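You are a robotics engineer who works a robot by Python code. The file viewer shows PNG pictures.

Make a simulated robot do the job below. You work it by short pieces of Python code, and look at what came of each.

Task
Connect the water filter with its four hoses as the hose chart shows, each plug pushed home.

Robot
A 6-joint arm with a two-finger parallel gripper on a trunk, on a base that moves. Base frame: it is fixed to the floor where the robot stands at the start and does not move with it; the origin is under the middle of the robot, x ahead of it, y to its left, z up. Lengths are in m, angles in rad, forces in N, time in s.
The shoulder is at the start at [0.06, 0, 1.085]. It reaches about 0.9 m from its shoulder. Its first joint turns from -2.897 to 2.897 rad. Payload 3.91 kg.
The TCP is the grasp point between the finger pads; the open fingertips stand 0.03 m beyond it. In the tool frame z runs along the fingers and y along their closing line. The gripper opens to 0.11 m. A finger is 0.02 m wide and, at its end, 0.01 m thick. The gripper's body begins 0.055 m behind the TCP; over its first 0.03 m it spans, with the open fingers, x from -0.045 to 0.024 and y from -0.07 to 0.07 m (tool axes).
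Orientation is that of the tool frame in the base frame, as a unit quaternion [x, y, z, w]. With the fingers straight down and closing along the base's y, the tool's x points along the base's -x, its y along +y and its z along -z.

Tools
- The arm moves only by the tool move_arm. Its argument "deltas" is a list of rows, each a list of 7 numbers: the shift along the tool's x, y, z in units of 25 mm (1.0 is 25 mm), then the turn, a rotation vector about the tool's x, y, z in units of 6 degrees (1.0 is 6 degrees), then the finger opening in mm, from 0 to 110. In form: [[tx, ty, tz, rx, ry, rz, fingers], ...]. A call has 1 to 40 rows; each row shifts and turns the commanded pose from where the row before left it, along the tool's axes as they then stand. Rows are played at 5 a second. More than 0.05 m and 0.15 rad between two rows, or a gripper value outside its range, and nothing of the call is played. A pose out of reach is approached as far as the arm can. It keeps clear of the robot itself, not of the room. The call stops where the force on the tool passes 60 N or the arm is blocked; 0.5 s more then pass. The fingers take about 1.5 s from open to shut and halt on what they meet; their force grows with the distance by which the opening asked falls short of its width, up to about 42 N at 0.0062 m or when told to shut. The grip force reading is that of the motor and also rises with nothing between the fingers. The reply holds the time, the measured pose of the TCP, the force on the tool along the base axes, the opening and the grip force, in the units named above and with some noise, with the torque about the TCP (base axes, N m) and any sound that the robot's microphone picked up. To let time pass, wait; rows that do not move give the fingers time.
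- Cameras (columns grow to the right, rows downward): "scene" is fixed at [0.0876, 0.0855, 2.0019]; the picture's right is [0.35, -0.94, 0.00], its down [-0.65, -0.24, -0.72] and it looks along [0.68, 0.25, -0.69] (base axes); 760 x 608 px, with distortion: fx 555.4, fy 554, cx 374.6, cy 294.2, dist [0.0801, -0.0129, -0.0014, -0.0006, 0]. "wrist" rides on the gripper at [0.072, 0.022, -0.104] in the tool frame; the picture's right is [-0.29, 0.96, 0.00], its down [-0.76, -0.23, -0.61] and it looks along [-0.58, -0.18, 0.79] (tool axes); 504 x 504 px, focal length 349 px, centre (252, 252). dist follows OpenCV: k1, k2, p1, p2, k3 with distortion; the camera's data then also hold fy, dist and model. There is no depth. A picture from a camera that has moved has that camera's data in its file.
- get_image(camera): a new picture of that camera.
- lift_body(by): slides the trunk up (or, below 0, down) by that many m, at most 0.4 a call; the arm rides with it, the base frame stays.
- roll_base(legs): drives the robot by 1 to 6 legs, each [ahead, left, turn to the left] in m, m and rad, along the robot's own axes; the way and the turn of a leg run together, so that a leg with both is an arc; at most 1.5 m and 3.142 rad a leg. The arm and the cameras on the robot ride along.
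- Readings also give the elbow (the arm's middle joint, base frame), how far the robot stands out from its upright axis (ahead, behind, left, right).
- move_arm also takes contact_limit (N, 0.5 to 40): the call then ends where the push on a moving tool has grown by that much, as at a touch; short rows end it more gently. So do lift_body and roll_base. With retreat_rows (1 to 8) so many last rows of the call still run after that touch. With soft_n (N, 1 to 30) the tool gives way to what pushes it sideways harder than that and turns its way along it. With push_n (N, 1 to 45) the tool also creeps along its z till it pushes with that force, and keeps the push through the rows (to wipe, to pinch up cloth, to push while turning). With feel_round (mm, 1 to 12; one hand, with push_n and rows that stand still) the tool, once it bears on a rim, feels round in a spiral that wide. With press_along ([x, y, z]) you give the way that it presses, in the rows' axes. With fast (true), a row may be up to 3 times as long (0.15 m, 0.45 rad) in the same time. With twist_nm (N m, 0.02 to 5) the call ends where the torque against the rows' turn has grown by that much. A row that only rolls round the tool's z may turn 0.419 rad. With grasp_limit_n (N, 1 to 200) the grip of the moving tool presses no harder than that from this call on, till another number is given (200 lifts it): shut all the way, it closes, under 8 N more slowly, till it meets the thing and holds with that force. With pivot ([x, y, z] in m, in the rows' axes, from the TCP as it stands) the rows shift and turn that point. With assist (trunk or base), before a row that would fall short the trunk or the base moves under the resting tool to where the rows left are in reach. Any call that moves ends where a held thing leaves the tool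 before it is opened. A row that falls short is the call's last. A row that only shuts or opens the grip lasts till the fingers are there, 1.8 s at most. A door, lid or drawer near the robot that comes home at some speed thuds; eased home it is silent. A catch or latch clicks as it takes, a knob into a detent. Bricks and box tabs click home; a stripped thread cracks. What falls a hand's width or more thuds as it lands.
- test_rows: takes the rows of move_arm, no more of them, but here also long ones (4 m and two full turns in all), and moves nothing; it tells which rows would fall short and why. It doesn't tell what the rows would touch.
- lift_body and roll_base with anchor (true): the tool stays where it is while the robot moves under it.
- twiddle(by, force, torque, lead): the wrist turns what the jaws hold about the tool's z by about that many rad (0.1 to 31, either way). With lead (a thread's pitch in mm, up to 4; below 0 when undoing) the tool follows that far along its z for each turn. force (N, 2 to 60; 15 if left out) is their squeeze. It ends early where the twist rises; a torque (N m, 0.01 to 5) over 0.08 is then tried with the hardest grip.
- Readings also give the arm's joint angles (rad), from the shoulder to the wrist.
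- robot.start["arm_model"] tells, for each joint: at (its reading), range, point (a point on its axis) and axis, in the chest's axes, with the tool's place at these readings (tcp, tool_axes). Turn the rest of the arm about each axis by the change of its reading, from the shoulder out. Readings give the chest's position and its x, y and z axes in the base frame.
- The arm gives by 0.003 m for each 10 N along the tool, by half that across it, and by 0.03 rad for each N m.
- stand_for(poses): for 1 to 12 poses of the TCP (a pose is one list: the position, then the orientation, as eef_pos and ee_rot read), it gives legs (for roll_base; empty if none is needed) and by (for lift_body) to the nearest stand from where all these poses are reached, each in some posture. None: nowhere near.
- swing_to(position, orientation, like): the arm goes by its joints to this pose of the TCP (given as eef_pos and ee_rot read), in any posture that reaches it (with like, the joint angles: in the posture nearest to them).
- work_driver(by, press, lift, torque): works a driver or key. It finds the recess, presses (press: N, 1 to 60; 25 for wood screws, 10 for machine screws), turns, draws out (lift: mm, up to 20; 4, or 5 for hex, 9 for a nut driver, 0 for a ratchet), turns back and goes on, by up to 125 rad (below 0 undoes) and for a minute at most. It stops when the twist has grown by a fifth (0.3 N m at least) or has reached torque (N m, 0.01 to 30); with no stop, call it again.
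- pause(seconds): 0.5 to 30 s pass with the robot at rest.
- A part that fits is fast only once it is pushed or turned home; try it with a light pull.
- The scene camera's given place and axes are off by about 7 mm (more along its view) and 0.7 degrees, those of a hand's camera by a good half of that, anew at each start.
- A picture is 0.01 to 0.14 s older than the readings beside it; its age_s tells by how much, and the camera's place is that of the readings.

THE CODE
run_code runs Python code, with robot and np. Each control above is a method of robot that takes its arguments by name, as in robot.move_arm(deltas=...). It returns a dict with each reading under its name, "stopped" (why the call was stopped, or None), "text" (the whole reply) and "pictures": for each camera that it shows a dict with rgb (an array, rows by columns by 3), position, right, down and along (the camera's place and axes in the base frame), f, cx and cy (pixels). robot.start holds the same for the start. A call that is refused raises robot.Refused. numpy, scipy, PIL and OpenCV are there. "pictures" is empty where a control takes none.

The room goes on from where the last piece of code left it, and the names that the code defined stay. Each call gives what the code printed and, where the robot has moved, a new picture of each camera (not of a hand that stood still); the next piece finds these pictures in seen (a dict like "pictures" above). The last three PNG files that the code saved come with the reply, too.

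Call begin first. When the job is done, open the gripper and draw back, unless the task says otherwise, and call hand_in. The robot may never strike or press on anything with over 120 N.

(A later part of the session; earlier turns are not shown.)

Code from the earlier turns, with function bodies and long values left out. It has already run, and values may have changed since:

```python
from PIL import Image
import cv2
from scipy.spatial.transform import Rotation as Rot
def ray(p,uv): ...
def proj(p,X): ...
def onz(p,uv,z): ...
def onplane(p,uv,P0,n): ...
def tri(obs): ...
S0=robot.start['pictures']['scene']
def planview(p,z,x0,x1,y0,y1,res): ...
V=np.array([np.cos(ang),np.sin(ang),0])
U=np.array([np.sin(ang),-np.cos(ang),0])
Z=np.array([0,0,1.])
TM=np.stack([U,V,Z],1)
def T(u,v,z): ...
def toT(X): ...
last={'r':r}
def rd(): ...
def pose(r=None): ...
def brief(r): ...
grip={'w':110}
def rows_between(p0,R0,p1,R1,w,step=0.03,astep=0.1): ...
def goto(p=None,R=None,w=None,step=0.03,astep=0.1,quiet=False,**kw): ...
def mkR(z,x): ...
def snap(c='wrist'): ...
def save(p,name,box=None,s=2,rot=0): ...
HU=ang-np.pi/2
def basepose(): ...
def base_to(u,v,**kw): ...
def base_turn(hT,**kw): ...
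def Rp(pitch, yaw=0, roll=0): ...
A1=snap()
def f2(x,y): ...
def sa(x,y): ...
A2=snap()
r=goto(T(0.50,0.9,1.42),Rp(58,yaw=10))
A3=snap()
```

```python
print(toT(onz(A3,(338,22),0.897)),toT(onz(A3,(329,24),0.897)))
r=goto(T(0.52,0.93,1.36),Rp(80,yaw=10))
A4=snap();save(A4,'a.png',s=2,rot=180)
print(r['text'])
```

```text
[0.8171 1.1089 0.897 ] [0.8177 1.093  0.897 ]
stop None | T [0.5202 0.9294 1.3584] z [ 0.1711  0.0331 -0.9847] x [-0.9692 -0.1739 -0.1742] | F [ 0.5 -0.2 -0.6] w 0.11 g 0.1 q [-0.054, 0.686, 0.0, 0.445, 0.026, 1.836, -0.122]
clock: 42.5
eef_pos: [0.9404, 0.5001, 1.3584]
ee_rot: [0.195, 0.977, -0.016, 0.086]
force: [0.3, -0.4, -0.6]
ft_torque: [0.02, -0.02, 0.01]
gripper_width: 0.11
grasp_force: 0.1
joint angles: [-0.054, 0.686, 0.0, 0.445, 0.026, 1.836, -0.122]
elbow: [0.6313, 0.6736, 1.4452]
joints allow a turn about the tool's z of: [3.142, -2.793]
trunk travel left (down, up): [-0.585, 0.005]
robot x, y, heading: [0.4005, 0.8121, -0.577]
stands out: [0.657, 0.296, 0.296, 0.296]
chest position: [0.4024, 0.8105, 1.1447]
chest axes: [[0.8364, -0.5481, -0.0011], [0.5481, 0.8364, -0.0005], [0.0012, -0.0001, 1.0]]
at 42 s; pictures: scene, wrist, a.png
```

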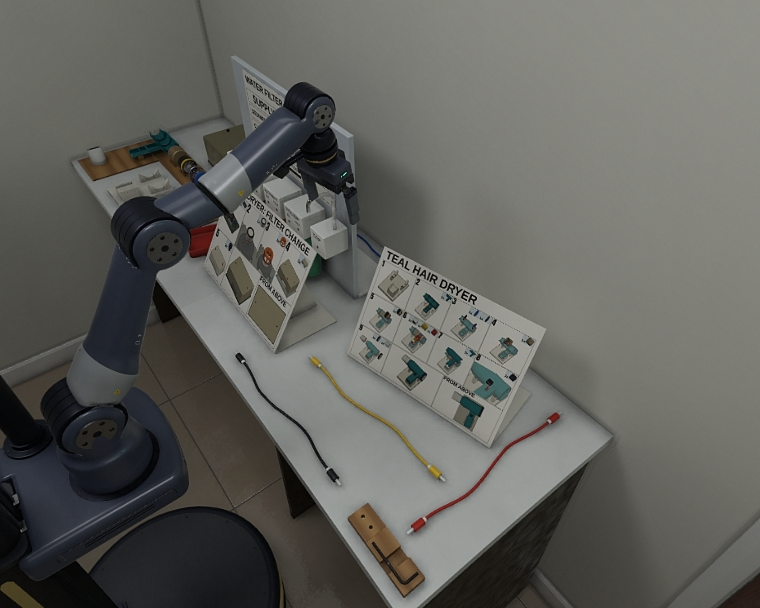

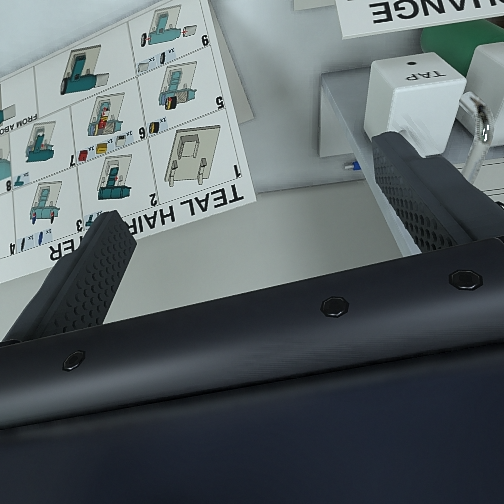

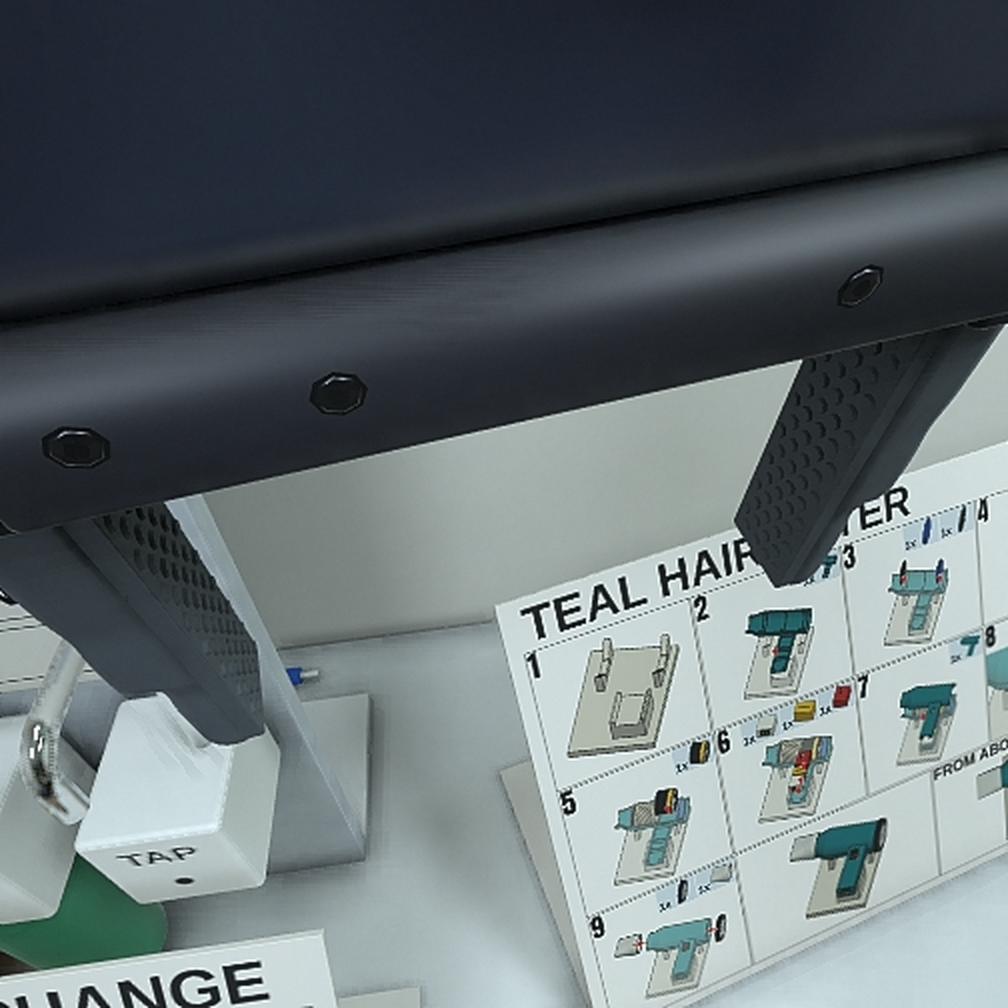

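```python
def t3(n,*obs):
    X,e=tri(obs);print(n,toT(X),e);return toT(X)
t3('blue tip',(A3,f2(350,959)),(A4,f2(315,673)))
t3('foot back right',(A3,f2(401,981)),(A4,f2(369,695)))
t3('card2 tl',(A3,f2(505,857)),(A4,f2(495,604)),(A1,f2(889,657)),(A2,f2(879,578)))
t3('card1 tr',(A4,f2(323,930)),(A1,f2(940,739)),(A2,f2(929,692)))
t3('tap tip',(A1,f2(804,657)),(A2,f2(812,610)),(A4,f2(68,812)))
for zz in (0.88,0.89,0.9):
  print(zz)
  for n,uv in dict(boardbase=f2(364,860),foot=f2(369,695),bluetip=f2(315,673),blueplug=f2(303,675),wall1=f2(280,648),wall2=f2(495,619),card2foot=f2(499,768),card1foot=f2(420,990)).items(): print('  ',n,toT(onz(A4,uv,zz)))
print('tap port',toT(onplane(A4,f2(184,881),T(0.58,0,0),U)))
print(robot.start['arm_model'])
```

```text
blue tip [0.8696 1.1162 0.827 ] [0.0013, 0.0013]
foot back right [0.779  1.0421 0.9112] [0.0006, 0.0006]
card2 tl [0.6585 0.927  1.1621] [0.0009, 0.0011, 0.0015, 0.0017]
card1 tr [0.5189 1.0072 1.1597] [0.0005, 0.0013, 0.0016]
tap tip [0.5413 1.0746 1.2289] [0.0015, 0.0009, 0.001]
0.88
   boardbase [0.6514 1.0488 0.88  ]
   foot [0.7989 1.0487 0.88  ]
   bluetip [0.831  1.1016 0.88  ]
   blueplug [0.8305 1.1131 0.88  ]
   wall1 [0.8661 1.1393 0.88  ]
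   wall2 [0.8686 0.9226 0.88  ]
   card2foot [0.711 0.936 0.88 ]
   card1foot [0.5604 1.0075 0.88  ]
0.89
   boardbase [0.6475 1.0468 0.89  ]
   foot [0.7923 1.0467 0.89  ]
   bluetip [0.8239 1.0987 0.89  ]
   blueplug [0.8234 1.11   0.89  ]
   wall1 [0.8584 1.1357 0.89  ]
   wall2 [0.8609 0.9229 0.89  ]
   card2foot [0.7061 0.936  0.89  ]
   card1foot [0.558  1.0062 0.89  ]
0.9
   boardbase [0.6435 1.0448 0.9   ]
   foot [0.7858 1.0447 0.9   ]
   bluetip [0.8168 1.0958 0.9   ]
   blueplug [0.8163 1.1068 0.9   ]
   wall1 [0.8506 1.1321 0.9   ]
   wall2 [0.8531 0.9231 0.9   ]
   card2foot [0.7011 0.936  0.9   ]
   card1foot [0.5557 1.0049 0.9   ]
tap port [0.58   1.1048 1.067 ]
{'at': [0.00052, 0.27297, 0.0, 1.64166, 0.0, 1.22714, -0.00035], 'range': [[-2.86234, 2.86234], [-1.46608, 2.05949], [0.0, 0.0], [0.03491, 2.6529], [-2.86234, 2.86234], [-2.00713, 2.00713], [-3.00197, 3.00197]], 'point': [[0.0596, -0.0004, -0.1654], [0.0595, -0.0005, 0.0002], [0.0889, -0.0006, 0.1054], [0.1286, -0.0007, 0.3588], [0.2197, -0.0007, 0.2944], [0.4349, -0.0008, 0.2175], [0.4349, -0.0007, 0.1475]], 'axis': [[0.0004, 0.0005, -1.0], [0.0005, 1.0, 0.0005], [0.0, 0.0, 0.0], [0.0005, 1.0, 0.0005], [0.9417, -0.0003, -0.3365], [0.0005, 1.0, 0.0004], [0.0005, 0.0004, -1.0]], 'slides': [False, False, False, False, False, False, False], 'tcp': [0.435, -0.0007, 0.0125], 'tool_axes': [[-1.0, 0.0, -0.0005], [0.0, 1.0, 0.0004], [0.0005, 0.0004, -1.0]]}
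at 42 s; pictures: none, as the robot has not moved
```

```python
r=goto(T(0.36,0.88,1.32),Rp(80,yaw=10))
r=goto(T(0.36,0.86,1.12),Rp(80,yaw=45))
A5=snap();save(A5,'a.png',s=2,rot=180)
print(r['text'])
```

```text
stop None | T [0.3603 0.8821 1.3207] z [ 0.1716  0.0262 -0.9848] x [-0.9703 -0.1683 -0.1736] | F [-0.2 -0.   0.4] w 0.11 g 0.1 q [0.056, 0.161, 0.0, 1.281, 0.038, 1.529, -0.234]
stop None | T [0.3604 0.8583 1.118 ] z [ 0.1232  0.1232 -0.9847] x [-0.6908 -0.7017 -0.1743] | F [ 1.4 -0.2  0.6] w 0.11 g 0.1 q [0.164, 0.34, 0.0, 1.695, 0.171, 1.012, -1.051]
clock: 46.7
eef_pos: [0.7675, 0.5268, 1.118]
ee_rot: [-0.11, 0.99, 0.009, 0.087]
force: [1.1, -0.9, 0.6]
ft_torque: [-0.03, 0.02, 0.04]
gripper_width: 0.11
grasp_force: 0.1
joint angles: [0.164, 0.34, 0.0, 1.695, 0.171, 1.012, -1.051]
elbow: [0.5197, 0.7149, 1.4983]
joints allow a turn about the tool's z of: [4.014, -1.92]
trunk travel left (down, up): [-0.585, 0.005]
robot x, y, heading: [0.4005, 0.8121, -0.577]
stands out: [0.519, 0.296, 0.296, 0.296]
chest position: [0.4016, 0.8107, 1.1447]
chest axes: [[0.8365, -0.548, -0.0004], [0.548, 0.8365, -0.0004], [0.0006, 0.0001, 1.0]]
at 47 s; pictures: scene, wrist, a.png
```

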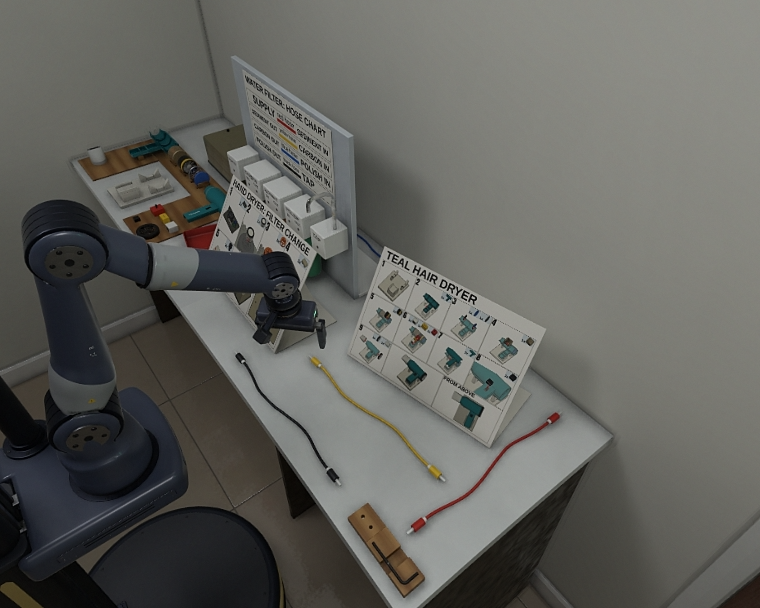

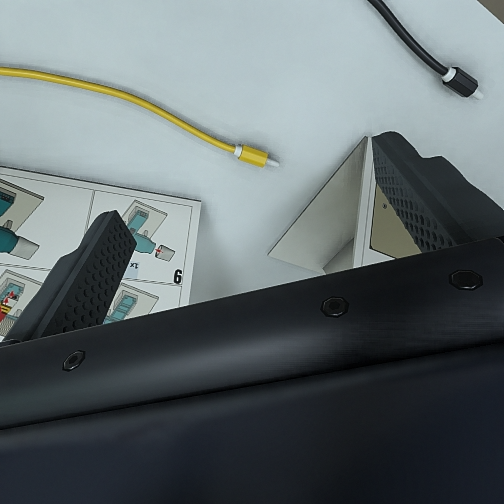

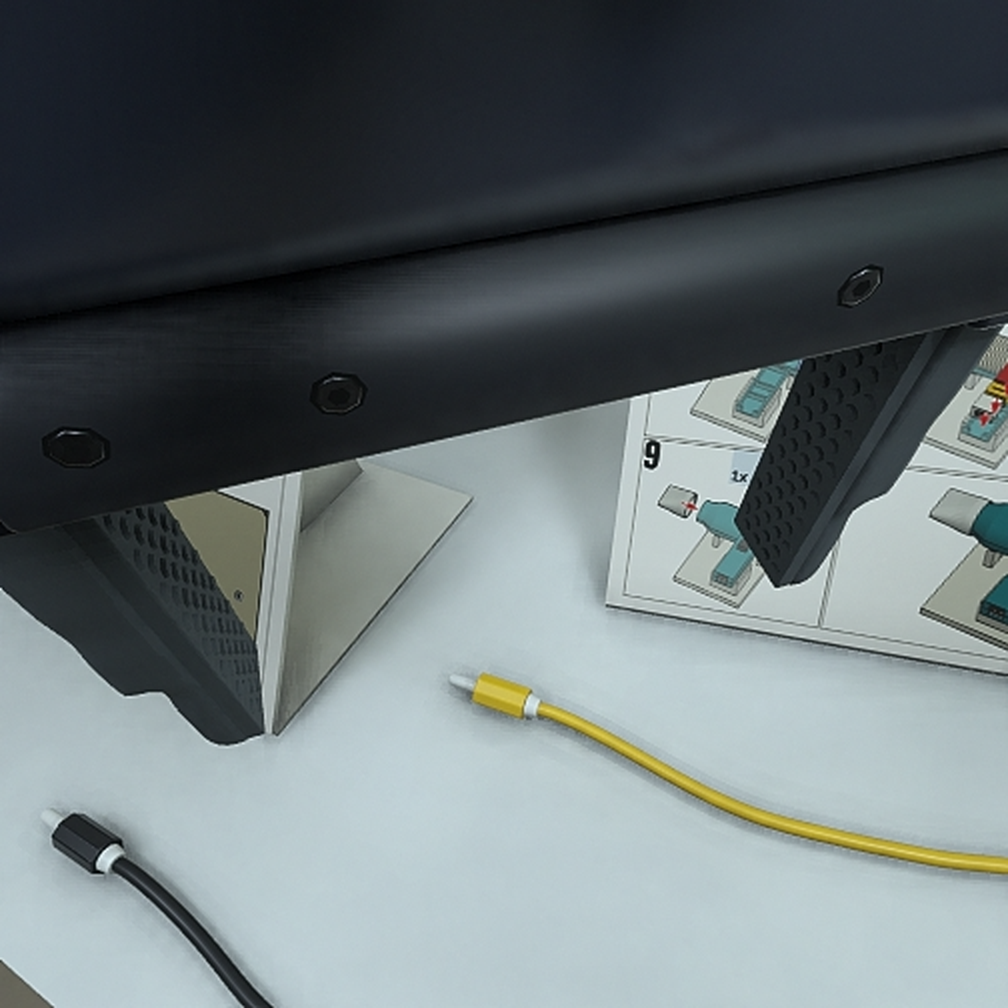

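```python
r=goto(T(0.38,0.88,1.02),Rp(90),w=110)
A6=snap();save(A6,'a.png',s=2,rot=180)
r=goto(w=0);r=robot.move_arm(deltas=[[0,0,0,0,0,0,0]]*3);brief(r)
r=goto(T(0.38,0.88,0.95),Rp(90))
A7=snap();save(A7,'b.png',s=2,rot=180)
r=goto(T(0.38,0.88,0.90),Rp(90),step=0.002,contact_limit=3)
print(r['text'])
r=goto(T(0.38,0.88,0.98),Rp(90))
```

```text
stop None | T [0.3805 0.8809 1.0216] z [-0.0014 -0.0025 -1.    ] x [-1.      0.0085  0.0013] | F [ 0.5  0.4 -0.4] w 0.11 g 0.0 q [0.035, 0.597, 0.0, 1.66, -0.002, 0.885, -0.035]
stop None | T [0.3806 0.8804 1.0216] z [ 0.0033  0.003  -1.    ] x [-1.      0.0066 -0.0033] | F [-0.3  0.5  0.5] w 0.0002 g 26.6 q [0.038, 0.595, 0.0, 1.662, 0.007, 0.881, -0.044]
stop None | T [0.3806 0.8804 1.0217] z [ 0.0033  0.003  -1.    ] x [-1.      0.0066 -0.0033] | F [ 0.1 -0.   0.3] w 0.0002 g 26.4 q [0.038, 0.595, 0.0, 1.662, 0.005, 0.881, -0.044]
stop None | T [0.3807 0.8794 0.9492] z [-0.0033 -0.003  -1.    ] x [-1.     -0.0022  0.0033] | F [ 0.1  0.2 -0.6] w 0.0002 g 26.7 q [0.033, 0.752, 0.0, 1.688, -0.005, 0.705, -0.038]
stop stopped in row 13: the force on the tool changed by as much as was asked; the commanded pose now lies on the row's line, as far along as the tool got | T [0.3805 0.8793 0.9302] z [-0.0019 -0.0006 -1.    ] x [-1.     -0.0023  0.0019] | F [0.6 0.3 2.6] w 0.0002 g 26.8 q [0.037, 0.799, 0.0, 1.689, -0.003, 0.654, -0.042]
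clock: 55.4
eef_pos: [0.7958, 0.5336, 0.9302]
ee_rot: [0.281, 0.96, 0.0, -0.001]
force: [0.7, -0.1, 2.6]
ft_torque: [0.01, -0.03, 0.02]
gripper_width: 0.0002
grasp_force: 26.8
joint angles: [0.037, 0.799, 0.0, 1.689, -0.003, 0.654, -0.042]
elbow: [0.646, 0.6374, 1.4205]
joints allow a turn about the tool's z of: [2.967, -2.967]
trunk travel left (down, up): [-0.585, 0.005]
robot x, y, heading: [0.4005, 0.8121, -0.577]
stands out: [0.529, 0.296, 0.296, 0.296]
chest position: [0.402, 0.8106, 1.1446]
chest axes: [[0.8365, -0.548, -0.0008], [0.548, 0.8365, -0.0005], [0.0009, 0.0, 1.0]]
stopped in row 13: the force on the tool changed by as much as was asked; the commanded pose now lies on the row's line, as far along as the tool got
stop None | T [0.3793 0.8806 0.9796] z [ 0.0008  0.0044 -1.    ] x [-1.      0.0002 -0.0008] | F [-0.3 -0.9 -0.9] w 0.0002 g 26.5 q [0.037, 0.681, 0.0, 1.688, 0.007, 0.771, -0.051]
at 56 s; pictures: scene, wrist, a.png, b.png
```

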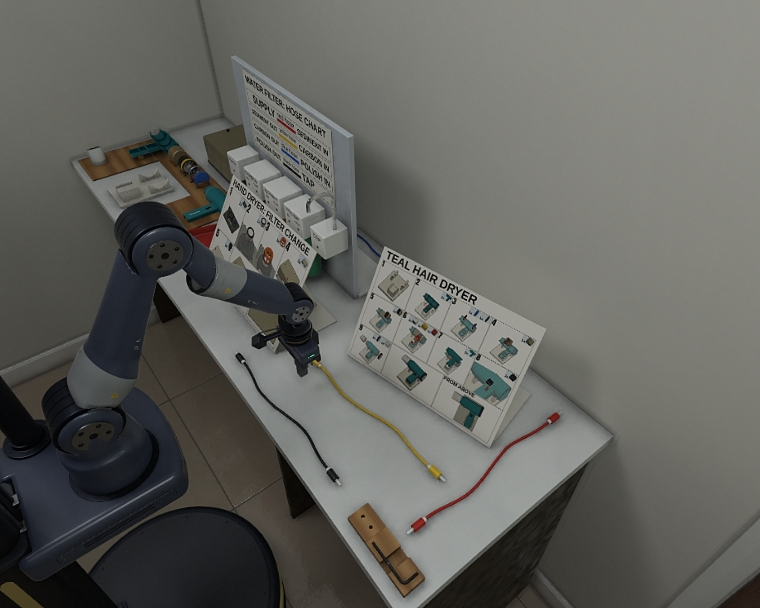

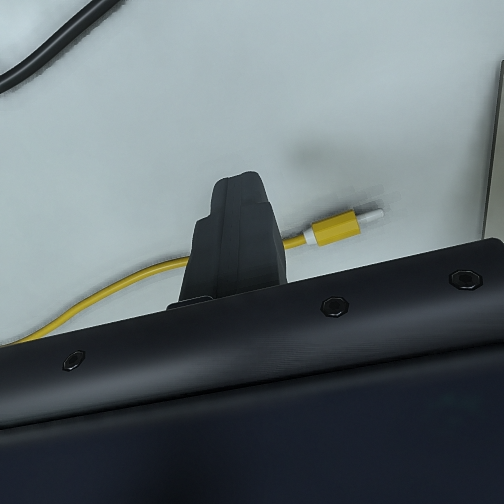

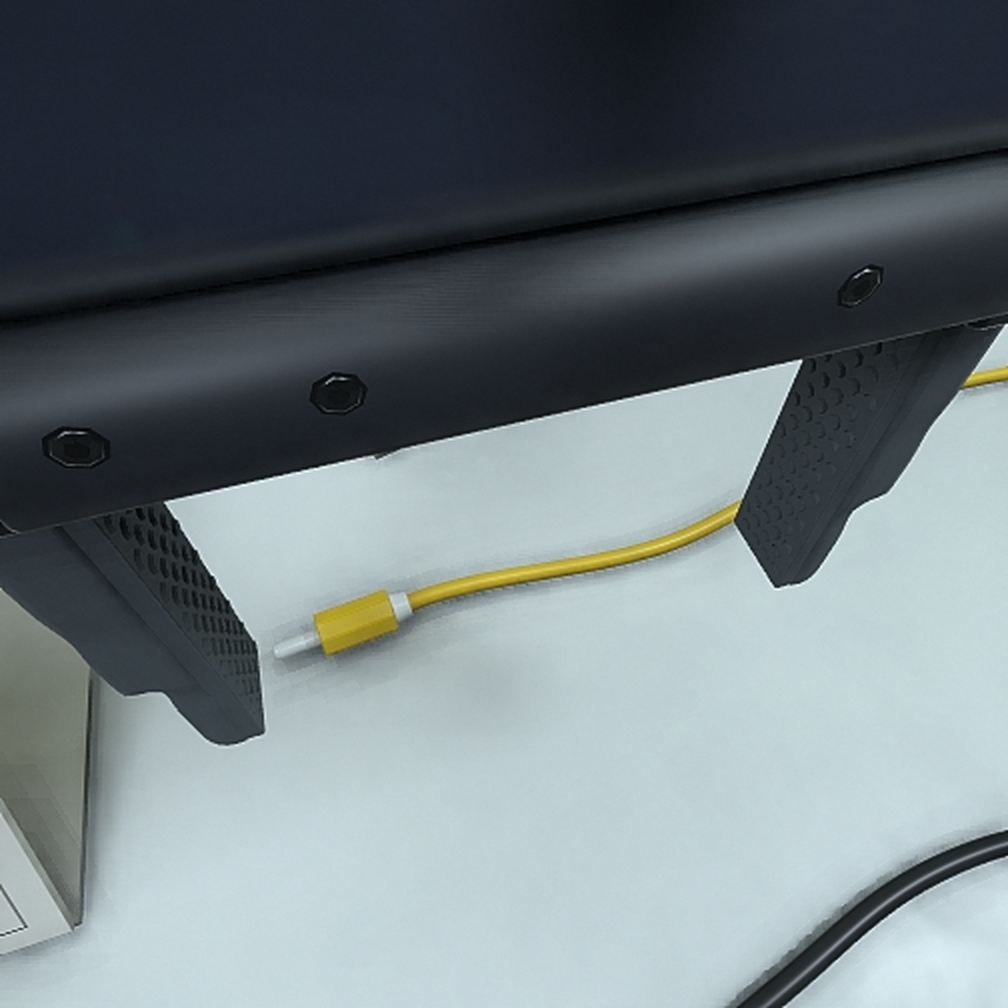

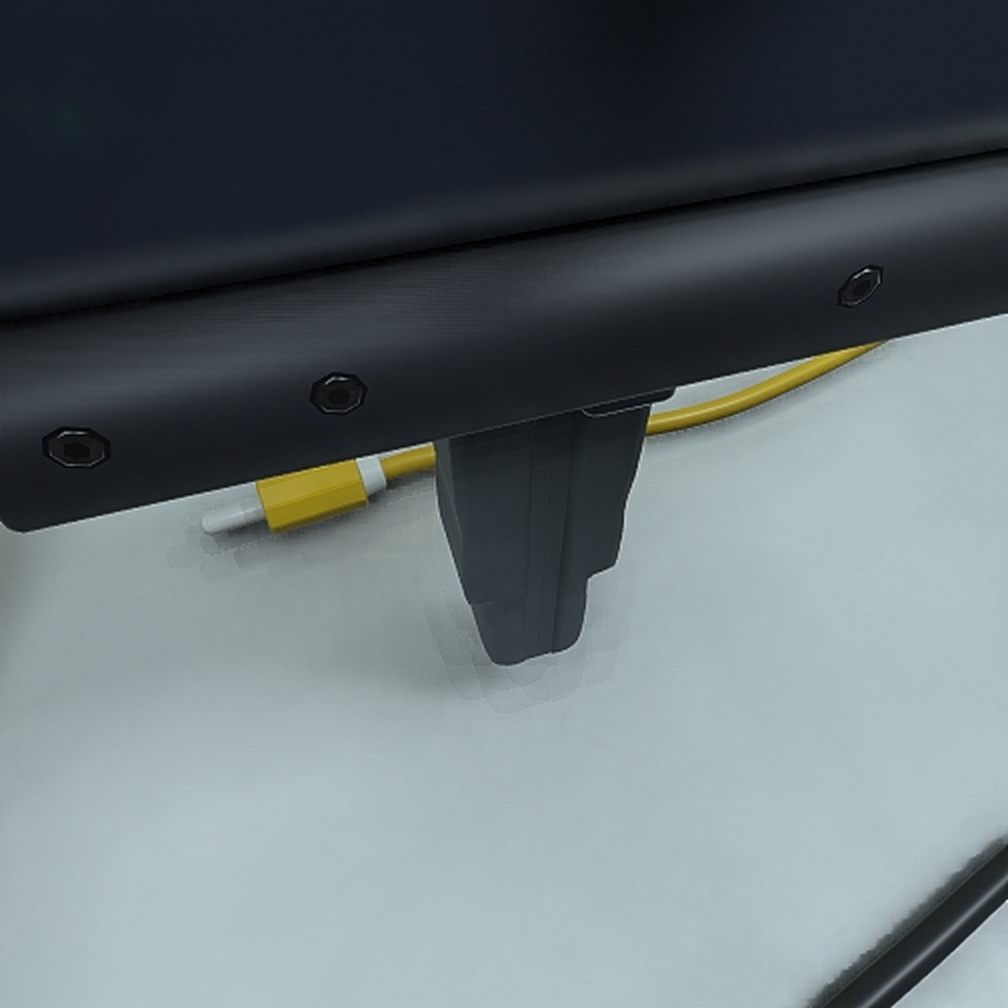

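```python
ZT=0.900
for n,p_,uv in [('c1 fr bottom',A6,f2(75,928)),('c1 fr bottom',A5,f2(270,735)),('c1 foot back',A5,f2(472,497)),('c2 fl bottom',A5,f2(607,606)),('ytip',A6,f2(274,653)),('ytip',A5,f2(450,679)),('ybody0',A6,f2(320,635)),('ybody1',A6,f2(392,610)),('ycollar',A6,f2(410,602))]:
    print(n,toT(onz(p_,uv,0.908 if n[0]=='y' else 0.903)))
r=goto(T(0.30,0.92,1.0),Rp(55))
r=goto(T(0.33,1.07,0.99),Rp(55))
r=goto(T(0.365,1.07,0.965),Rp(55))
B0=snap();save(B0,'a.png',s=2,rot=180);SB0=snap('scene')
```

```text
c1 fr bottom [0.3652 1.0071 0.903 ]
c1 fr bottom [0.3677 1.0039 0.903 ]
c1 foot back [0.557  1.0024 0.903 ]
c2 fl bottom [0.5127 0.8896 0.903 ]
ytip [0.4285 0.9454 0.908 ]
ytip [0.4314 0.9402 0.908 ]
ybody0 [0.4306 0.9297 0.908 ]
ybody1 [0.4327 0.9042 0.908 ]
ycollar [0.4339 0.8975 0.908 ]
stop None | T [0.3172 0.9097 0.9973] z [ 0.4426 -0.0001 -0.8967] x [-0.8967  0.0009 -0.4426] | F [ 0.4 -0.4 -0.9] w 0.0002 g 26.4 q [-0.051, 0.44, 0.0, 2.187, -0.354, 0.058, 0.393]
stop None | T [0.332  1.0704 0.9879] z [ 0.5777 -0.0052 -0.8162] x [-0.8163 -0.001  -0.5777] | F [-0.2  0.7  0.2] w 0.0002 g 26.0 q [-0.607, 0.579, 0.0, 2.07, -1.672, 0.337, 2.187]
stop None | T [0.3653 1.0699 0.9648] z [ 0.5764  0.0057 -0.8171] x [-0.8172  0.0045 -0.5764] | F [-0.  -0.9 -0.6] w 0.0002 g 26.4 q [-0.543, 0.684, 0.0, 1.981, -1.803, 0.302, 2.271]
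at 61 s; pictures: scene, wrist, a.png
```

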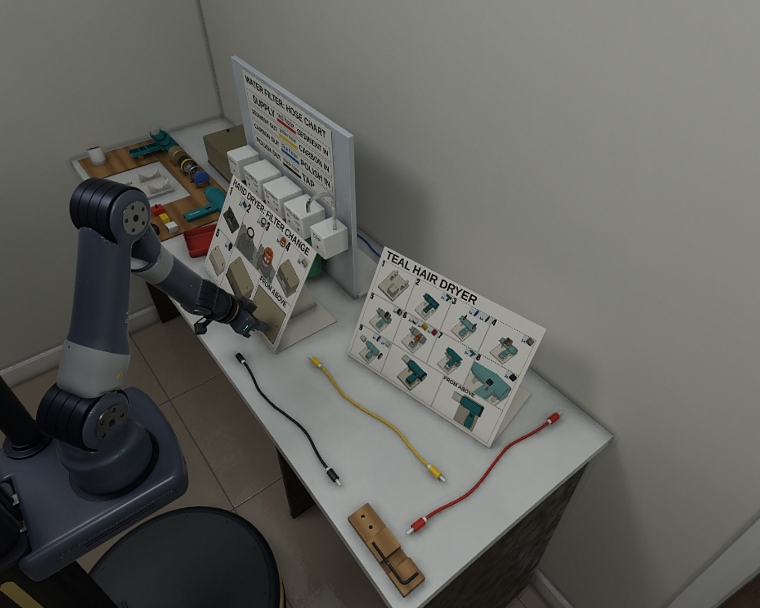

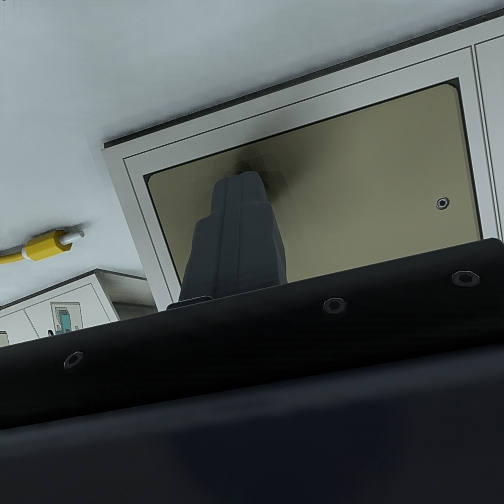

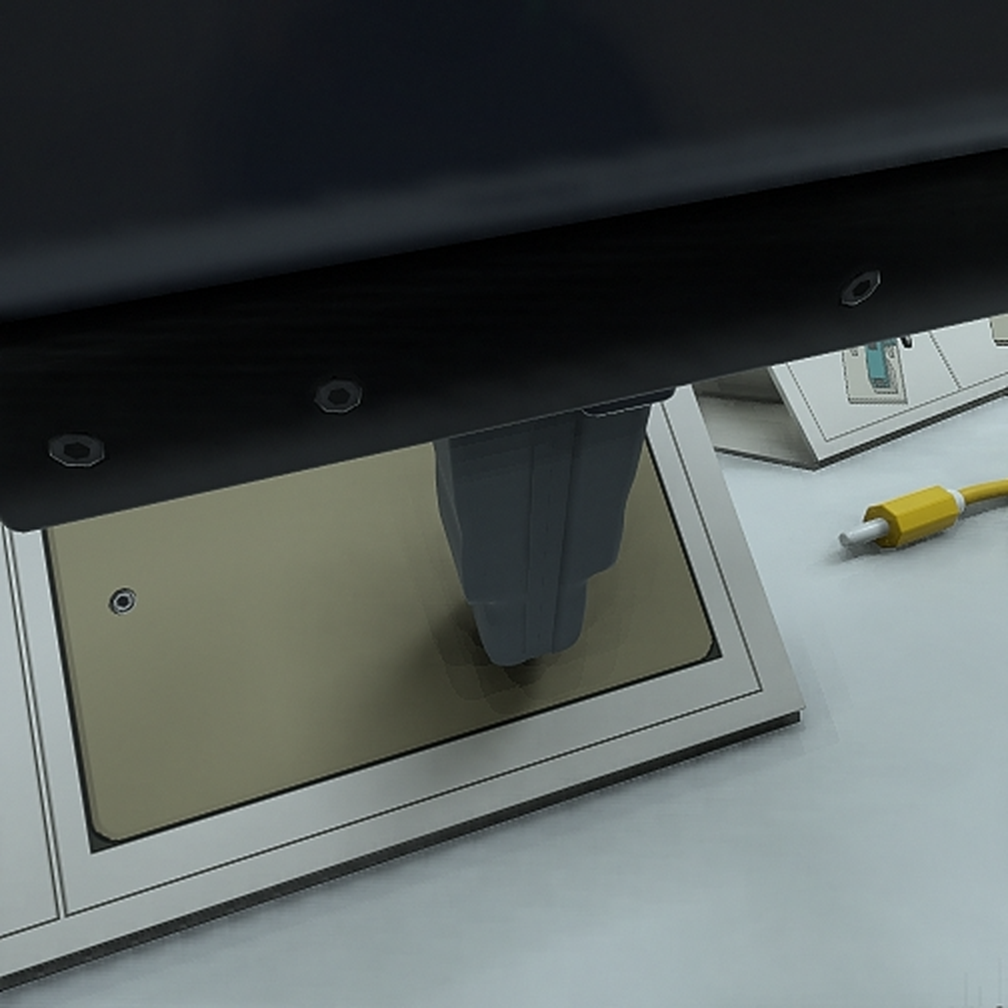

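```python
p,R=pose()
r=goto(p+0.012*U,R,step=0.001,contact_limit=6)
r=robot.pause(seconds=0.5);brief(r)
B1=snap();save(B1,'a.png',s=2,rot=180)
r=goto(p-0.01*U,R)
B2=snap()
```

```text
stop stopped in row 8: the force on the tool changed by as much as was asked; the commanded pose now lies on the row's line, as far along as the tool got | T [0.3706 1.071  0.965 ] z [ 0.5752  0.0027 -0.818 ] x [-0.818   0.0056 -0.5752] | F [0.2 0.  0.6] w 0.0002 g 26.5 q [-0.536, 0.689, 0.0, 1.969, -1.785, 0.297, 2.244]
stop None | T [0.3706 1.071  0.9651] z [ 0.5752  0.0027 -0.818 ] x [-0.818   0.0056 -0.5752] | F [-0.2 -0.  -0.1] w 0.0002 g 26.8 q [-0.536, 0.689, 0.0, 1.969, -1.785, 0.297, 2.244]
stop None | T [0.3546 1.0694 0.9653] z [ 0.5748  0.0071 -0.8182] x [-0.8182 -0.0017 -0.5749] | F [-0.1 -0.7 -0.1] w 0.0002 g 26.4 q [-0.555, 0.675, 0.0, 2.014, -1.868, 0.311, 2.34]
at 64 s; pictures: scene, wrist, a.png
```

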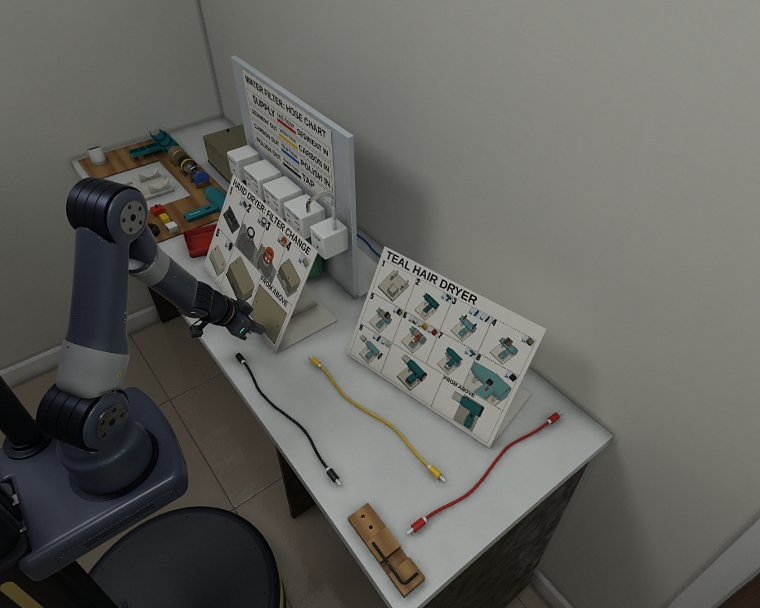

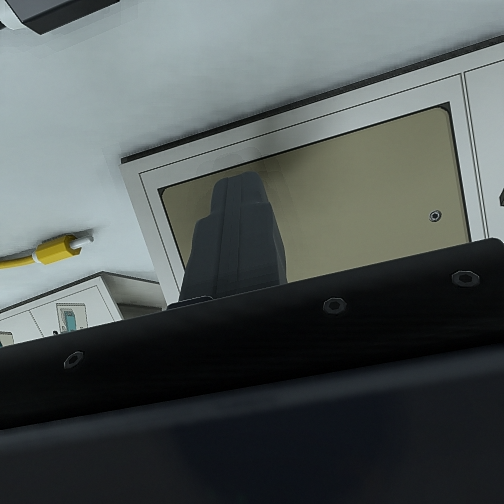

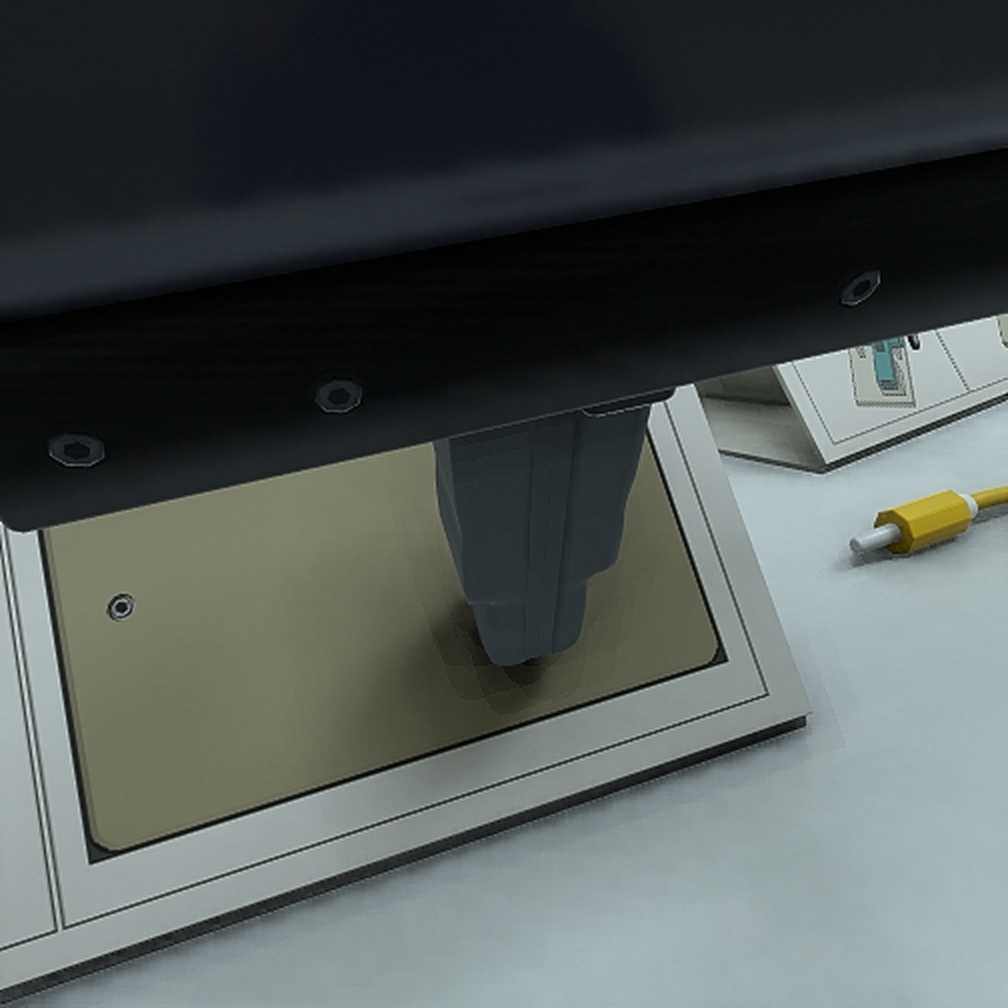

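```python
print(toT(onz(B0,(104,143),0.905)),toT(onz(B1,f2(810,712),0.905)),toT(onz(B2,(121,159),0.905)))
print(toT(onz(B0,f2(816,459),0.905)),toT(onz(B1,f2(826,464),0.905)),toT(onz(B2,(104,272),0.905)))
SB1=snap('scene')
a=SB0['rgb'].astype(int);b=SB1['rgb'].astype(int)
d=np.clip(128+3*(a-b),0,255).astype(np.uint8)
save(d,'a.png',box=(190,150,400,380),s=4)
# arm model
AM=robot.start['arm_model'];JI=[0,1,3,4,5,6]
_pt=np.array(AM['point']);_ax=np.array(AM['axis']);_at=np.array(AM['at']);_rg=np.array(AM['range'])
def fk(q,pts=False):
    R=np.eye(3);t=np.zeros(3);P=[]
    for i in JI:
        P.append(R@_pt[i]+t)
        Ri=Rot.from_rotvec(_ax[i]/np.linalg.norm(_ax[i])*(q[i]-_at[i])).as_matrix()
        t=t+R@(_pt[i]-Ri@_pt[i]);R=R@Ri
    p=R@np.array(AM['tcp'])+t;Rt=R@np.array(AM['tool_axes']).T
    return (p,Rt,P) if pts else (p,Rt)
def chest(r=None):
    r=r or last['r'];return np.array(r['chest position']),np.array(r['chest axes']).T
c,C=chest();p_,R_=fk(last['r']['joint angles']);print(c+C@p_,pose()[0],C@R_-pose()[1])
```

```text
[0.3592 1.0149 0.905 ] [0.3673 1.009  0.905 ] [0.363 1.013 0.905]
[0.5053 0.9012 0.905 ] [0.5055 0.8984 0.905 ] [0.4976 0.9085 0.905 ]
[0.8764 0.7066 0.9656] [0.8769 0.7074 0.9653] [[ 0.0005 -0.0014  0.0021]
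 [-0.0016  0.0008  0.    ]
 [-0.0018  0.0004  0.0013]]
at 64 s; pictures: a.png
```

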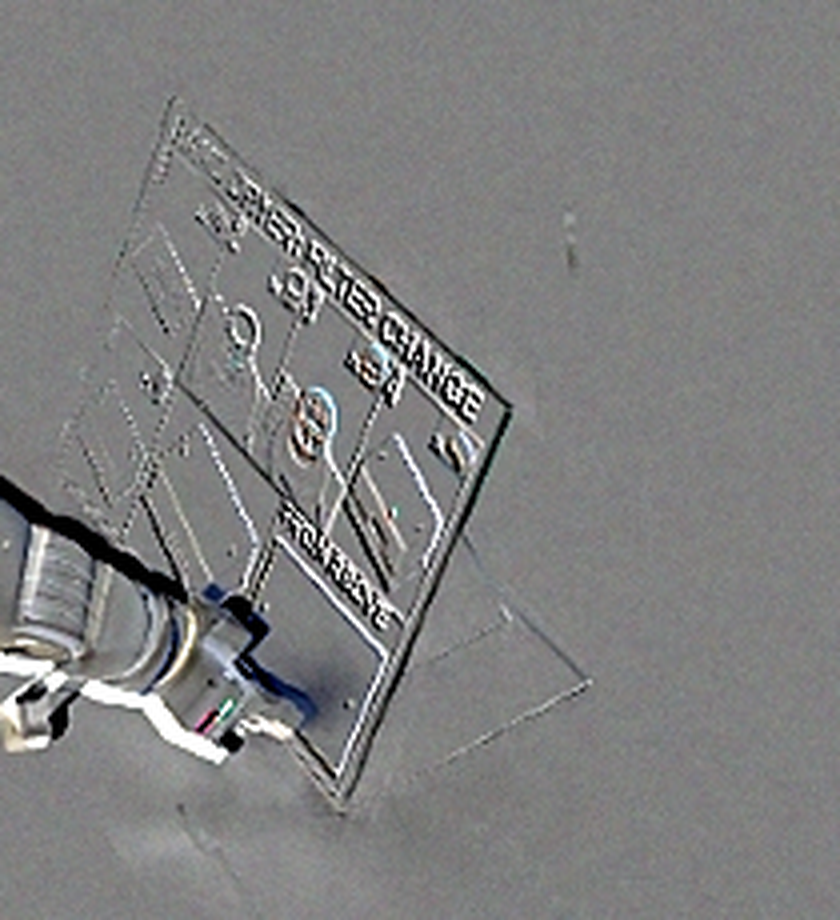

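```python
from scipy.optimize import least_squares
_axn=np.array([_ax[i]/np.linalg.norm(_ax[i]) for i in JI])
def _rot(a,t):
    K=np.array([[0,-a[2],a[1]],[a[2],0,-a[0]],[-a[1],a[0],0]]);return np.eye(3)+np.sin(t)*K+(1-np.cos(t))*K@K
_TA=np.array(AM['tool_axes']).T;_u,_s,_v=np.linalg.svd(_TA);_TA=_u@_v
def fk6(q6):
    R=np.eye(3);t=np.zeros(3);P=[];A=[];Fr=[]
    for k,i in enumerate(JI):
        P.append(R@_pt[i]+t);A.append(R@_axn[k])
        Ri=_rot(_axn[k],q6[k]-_at[i]);t=t+R@(_pt[i]-Ri@_pt[i]);R=R@Ri;Fr.append((R,t))
    return R@np.array(AM['tcp'])+t,R@_TA,np.array(P),np.array(A),Fr
LO=_rg[JI,0];HI=_rg[JI,1]
def q6(r=None): return np.array((r or last['r'])['joint angles'])[JI]
def q7(q): return [float(q[0]),float(q[1]),0.0]+[float(x) for x in q[2:]]
def ik(p,R,ch,q0,it=60):
    c,C=ch;pt=C.T@(p-c);Rt=C.T@R;q=np.array(q0,float)
    for _ in range(it):
        pp,RR,P,A,_f=fk6(q)
        e=np.r_[pt-pp,0.3*Rot.from_matrix(Rt@RR.T).as_rotvec()]
        if np.linalg.norm(e)<1e-4: break
        J=np.vstack([np.cross(A,pp-P).T,0.3*A.T])
        dq=J.T@np.linalg.solve(J@J.T+1e-4*np.eye(6),e)
        m=np.abs(dq).max()
        if m>0.3: dq*=0.3/m
        q=np.clip(q+dq,LO,HI)
    return q,np.linalg.norm(e)
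def chest_at(u,v,h,z):
    return T(u,v,z),_rot(Z,HU+h)
def spheres(q,ch,w=0.03):
    c,C=ch;p,R,P,A,Fr=fk6(q);S=[]
    sh,el,f0,wr=P[1],P[2],P[3],P[4]
    for t in np.linspace(0,1,6): S.append((sh+(el-sh)*t,0.06,'upper'))
    S.append((el,0.07,'elbow'))
    for t in np.linspace(0,1,3): S.append((el+(f0-el)*t,0.05,'fore0'))
    for t in np.linspace(0,1,8): S.append((f0+(wr-f0)*t,0.042,'fore'))
    for s in (-0.015,0.015): S.append((wr+A[4]*s,0.042,'wrist'))
    for z in (-0.17,-0.145,-0.12): S.append((p+R@[0,0,z],0.042,'flange'))
    for y in (-0.052,-0.026,0,0.026,0.052):
        for x in (-0.028,0.008):
            for z in (-0.072,-0.095): S.append((p+R@[x,y,z],0.02,'body'))
    S.append((p+R@[0.08,0.024,-0.115],0.03,'cam'));S.append((p+R@[0.055,0.015,-0.135],0.022,'cam'))
    for s in (-1,1):
        for z,rr in ((0.022,0.009),(0.005,0.011),(-0.015,0.014),(-0.04,0.016)): S.append((p+R@[0,s*(w/2+rr*0.7),z],rr,'finger'))
    X=np.array([s[0] for s in S])@C.T+c
    return X@TM,np.array([s[1] for s in S]),[s[2] for s in S]
def box(lo,hi): lo,hi=np.array(lo,float),np.array(hi,float);return ((lo+hi)/2,np.eye(3),(hi-lo)/2)
def cardboxes(bl,br):
    bl=np.r_[bl,ZT];br=np.r_[br,ZT];ev=(bl-br);L=np.linalg.norm(ev);ev/=L;eu=np.cross(ev,[0,0,1.])
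    up=0.5*eu+0.866*np.array([0,0,1.]);n=np.cross(ev,up);m=(bl+br)/2
    return [(m+up*0.151+n*0.003,np.stack([n,ev,up],1),np.array([0.003,L/2,0.152])),(m+eu*0.095+[0,0,0.003],np.stack([eu,ev,[0,0,1.]],1),np.array([0.095,L/2,0.003]))]
ENV={'table':[box([0.255,0.35,0.86],[0.86,2.3,ZT])],'wall':[box([0.857,-1,0],[1.2,2.4,2.5])],
 'board':[box([0.644,1.043,0.9],[0.664,1.60,1.40]),box([0.66,1.043,0.9],[0.786,1.6,0.912])],
 'blocks':[box([0.56,1.04,1.08],[0.65,1.60,1.16])],'tap':[box([0.535,1.068,1.16],[0.625,1.082,1.275])],
 'card1':cardboxes([0.366,1.43],[0.369,1.005]),'card2':cardboxes([0.513,0.89],[0.61,0.485])}
def clear(q,ch,w=0.03,skip=(),nofinger=()):
    X,rr,nm=spheres(q,ch,w);best={}
    for k,bs in ENV.items():
        if k in skip: continue
        for c,B,h in bs:
            L=np.abs((X-c)@B)-h;d=np.linalg.norm(np.maximum(L,0),axis=1)+np.minimum(L.max(1),0)-rr
            if k in nofinger: d=np.where(np.array(nm)=='finger',9,d)
            i=d.argmin()
            if k not in best or d[i]<best[k][0]: best[k]=(round(float(d[i]),3),nm[i])
    return best
def check(way,ch=None,q=None,start=None,w=None,skip=(),nofinger=(),pr=True):
    ch=ch or chest();q=q6() if q is None else q;p0,R0=start or pose();w=grip['w']/1000 if w is None else w
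    ok=True
    for p1,R1 in way:
        rv=Rot.from_matrix(R0.T@R1).as_rotvec();n=int(max(2,np.linalg.norm(p1-p0)/0.015,np.linalg.norm(rv)/0.06))
        worst={};emax=0;dq=0;q5min=9
        for i in range(1,n+1):
            qn,e=ik(p0+(p1-p0)*i/n,R0@Rot.from_rotvec(rv*i/n).as_matrix(),ch,q);dq=max(dq,np.abs(qn-q).max());q=qn;emax=max(emax,e);q5min=min(q5min,abs(q[4]))
            for k,v in clear(q,ch,w,skip,nofinger).items():
                if k not in worst or v[0]<worst[k][0]: worst[k]=v
        if emax>0.002 or min(v[0] for v in worst.values())<0: ok=False
        if pr: print('  ->',toT(p1).round(3),'err %.4f dq %.2f q5min %.2f'%(emax,dq,q5min),q.round(2),{k:v for k,v in worst.items() if v[0]<0.05})
        p0,R0=p1,R1
    return ok,q
def overlay(S,name,s=1.6):
    X,rr,nm=spheres(q6(),chest(),last['r']['gripper_width']);im=cv2.resize(S['rgb'],None,fx=s,fy=s,interpolation=cv2.INTER_CUBIC)
    for x,r_ in zip(X,rr):
        P=TM@x;uv=(proj(S,P)+0.5)*s;d=(P-S['position'])@S['along'];cv2.circle(im,(int(uv[0]),int(uv[1])),int(r_/d*S['f']*s),(255,255,0),1)
    for k,bs in ENV.items():
        if k in('wall',): continue
        for c,B,h in bs:
            import itertools
            cs=[np.array(t) for t in itertools.product((-1,1),repeat=3)]
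            for a in cs:
                for b in cs:
                    if (a!=b).sum()==1 and a.sum()<b.sum():
                        ua,ub=[(proj(S,TM@(c+B@(h*t)))+0.5)*s for t in (a,b)]
                        cv2.line(im,tuple(int(x) for x in ua),tuple(int(x) for x in ub),(255,0,255),1)
    Image.fromarray(im).save(name)
way=[(T(0.32,1.05,1.03),Rp(65)),(T(0.32,0.95,1.15),Rp(80)),(T(0.33,0.92,1.25),Rp(80))]
ok,_=check(way);print(ok)
if ok:
    for p,R in way: r=goto(p,R,step=0.02,astep=0.05)
overlay(snap('scene'),'a.png')
```

```text
-> [0.32 1.05 1.03] err 0.0001 dq 0.30 q5min 0.27 [-0.51  0.41  2.03 -0.59  0.38  1.02] {'card1': (0.029, 'finger')}
  -> [0.32 0.95 1.15] err 0.0000 dq 0.17 q5min 0.42 [-0.17  0.17  1.8  -0.03  1.    0.17] {}
  -> [0.33 0.92 1.25] err 0.0000 dq 0.05 q5min 1.05 [-0.07  0.09  1.57 -0.01  1.31  0.07] {}
True
stop None | T [0.32   1.0506 1.0296] z [ 0.422  -0.0029 -0.9066] x [-0.9066  0.003  -0.4221] | F [ 0.1 -0.8 -0.6] w 0.0002 g 26.6 q [-0.517, 0.408, 0.0, 2.025, -0.593, 0.382, 1.03]
stop None | T [0.3203 0.9483 1.1499] z [ 0.1762  0.0085 -0.9843] x [-0.9843 -0.0031 -0.1762] | F [0.  0.5 0. ] w 0.0002 g 25.7 q [-0.157, 0.162, 0.0, 1.805, -0.023, 0.997, 0.155]
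stop None | T [0.3289 0.9218 1.25  ] z [ 0.1727 -0.0015 -0.985 ] x [-0.985   0.0043 -0.1727] | F [ 0.1  0.1 -0.2] w 0.0002 g 26.1 q [-0.073, 0.089, 0.0, 1.566, -0.012, 1.312, 0.072]
at 69 s; pictures: scene, wrist, a.png
```

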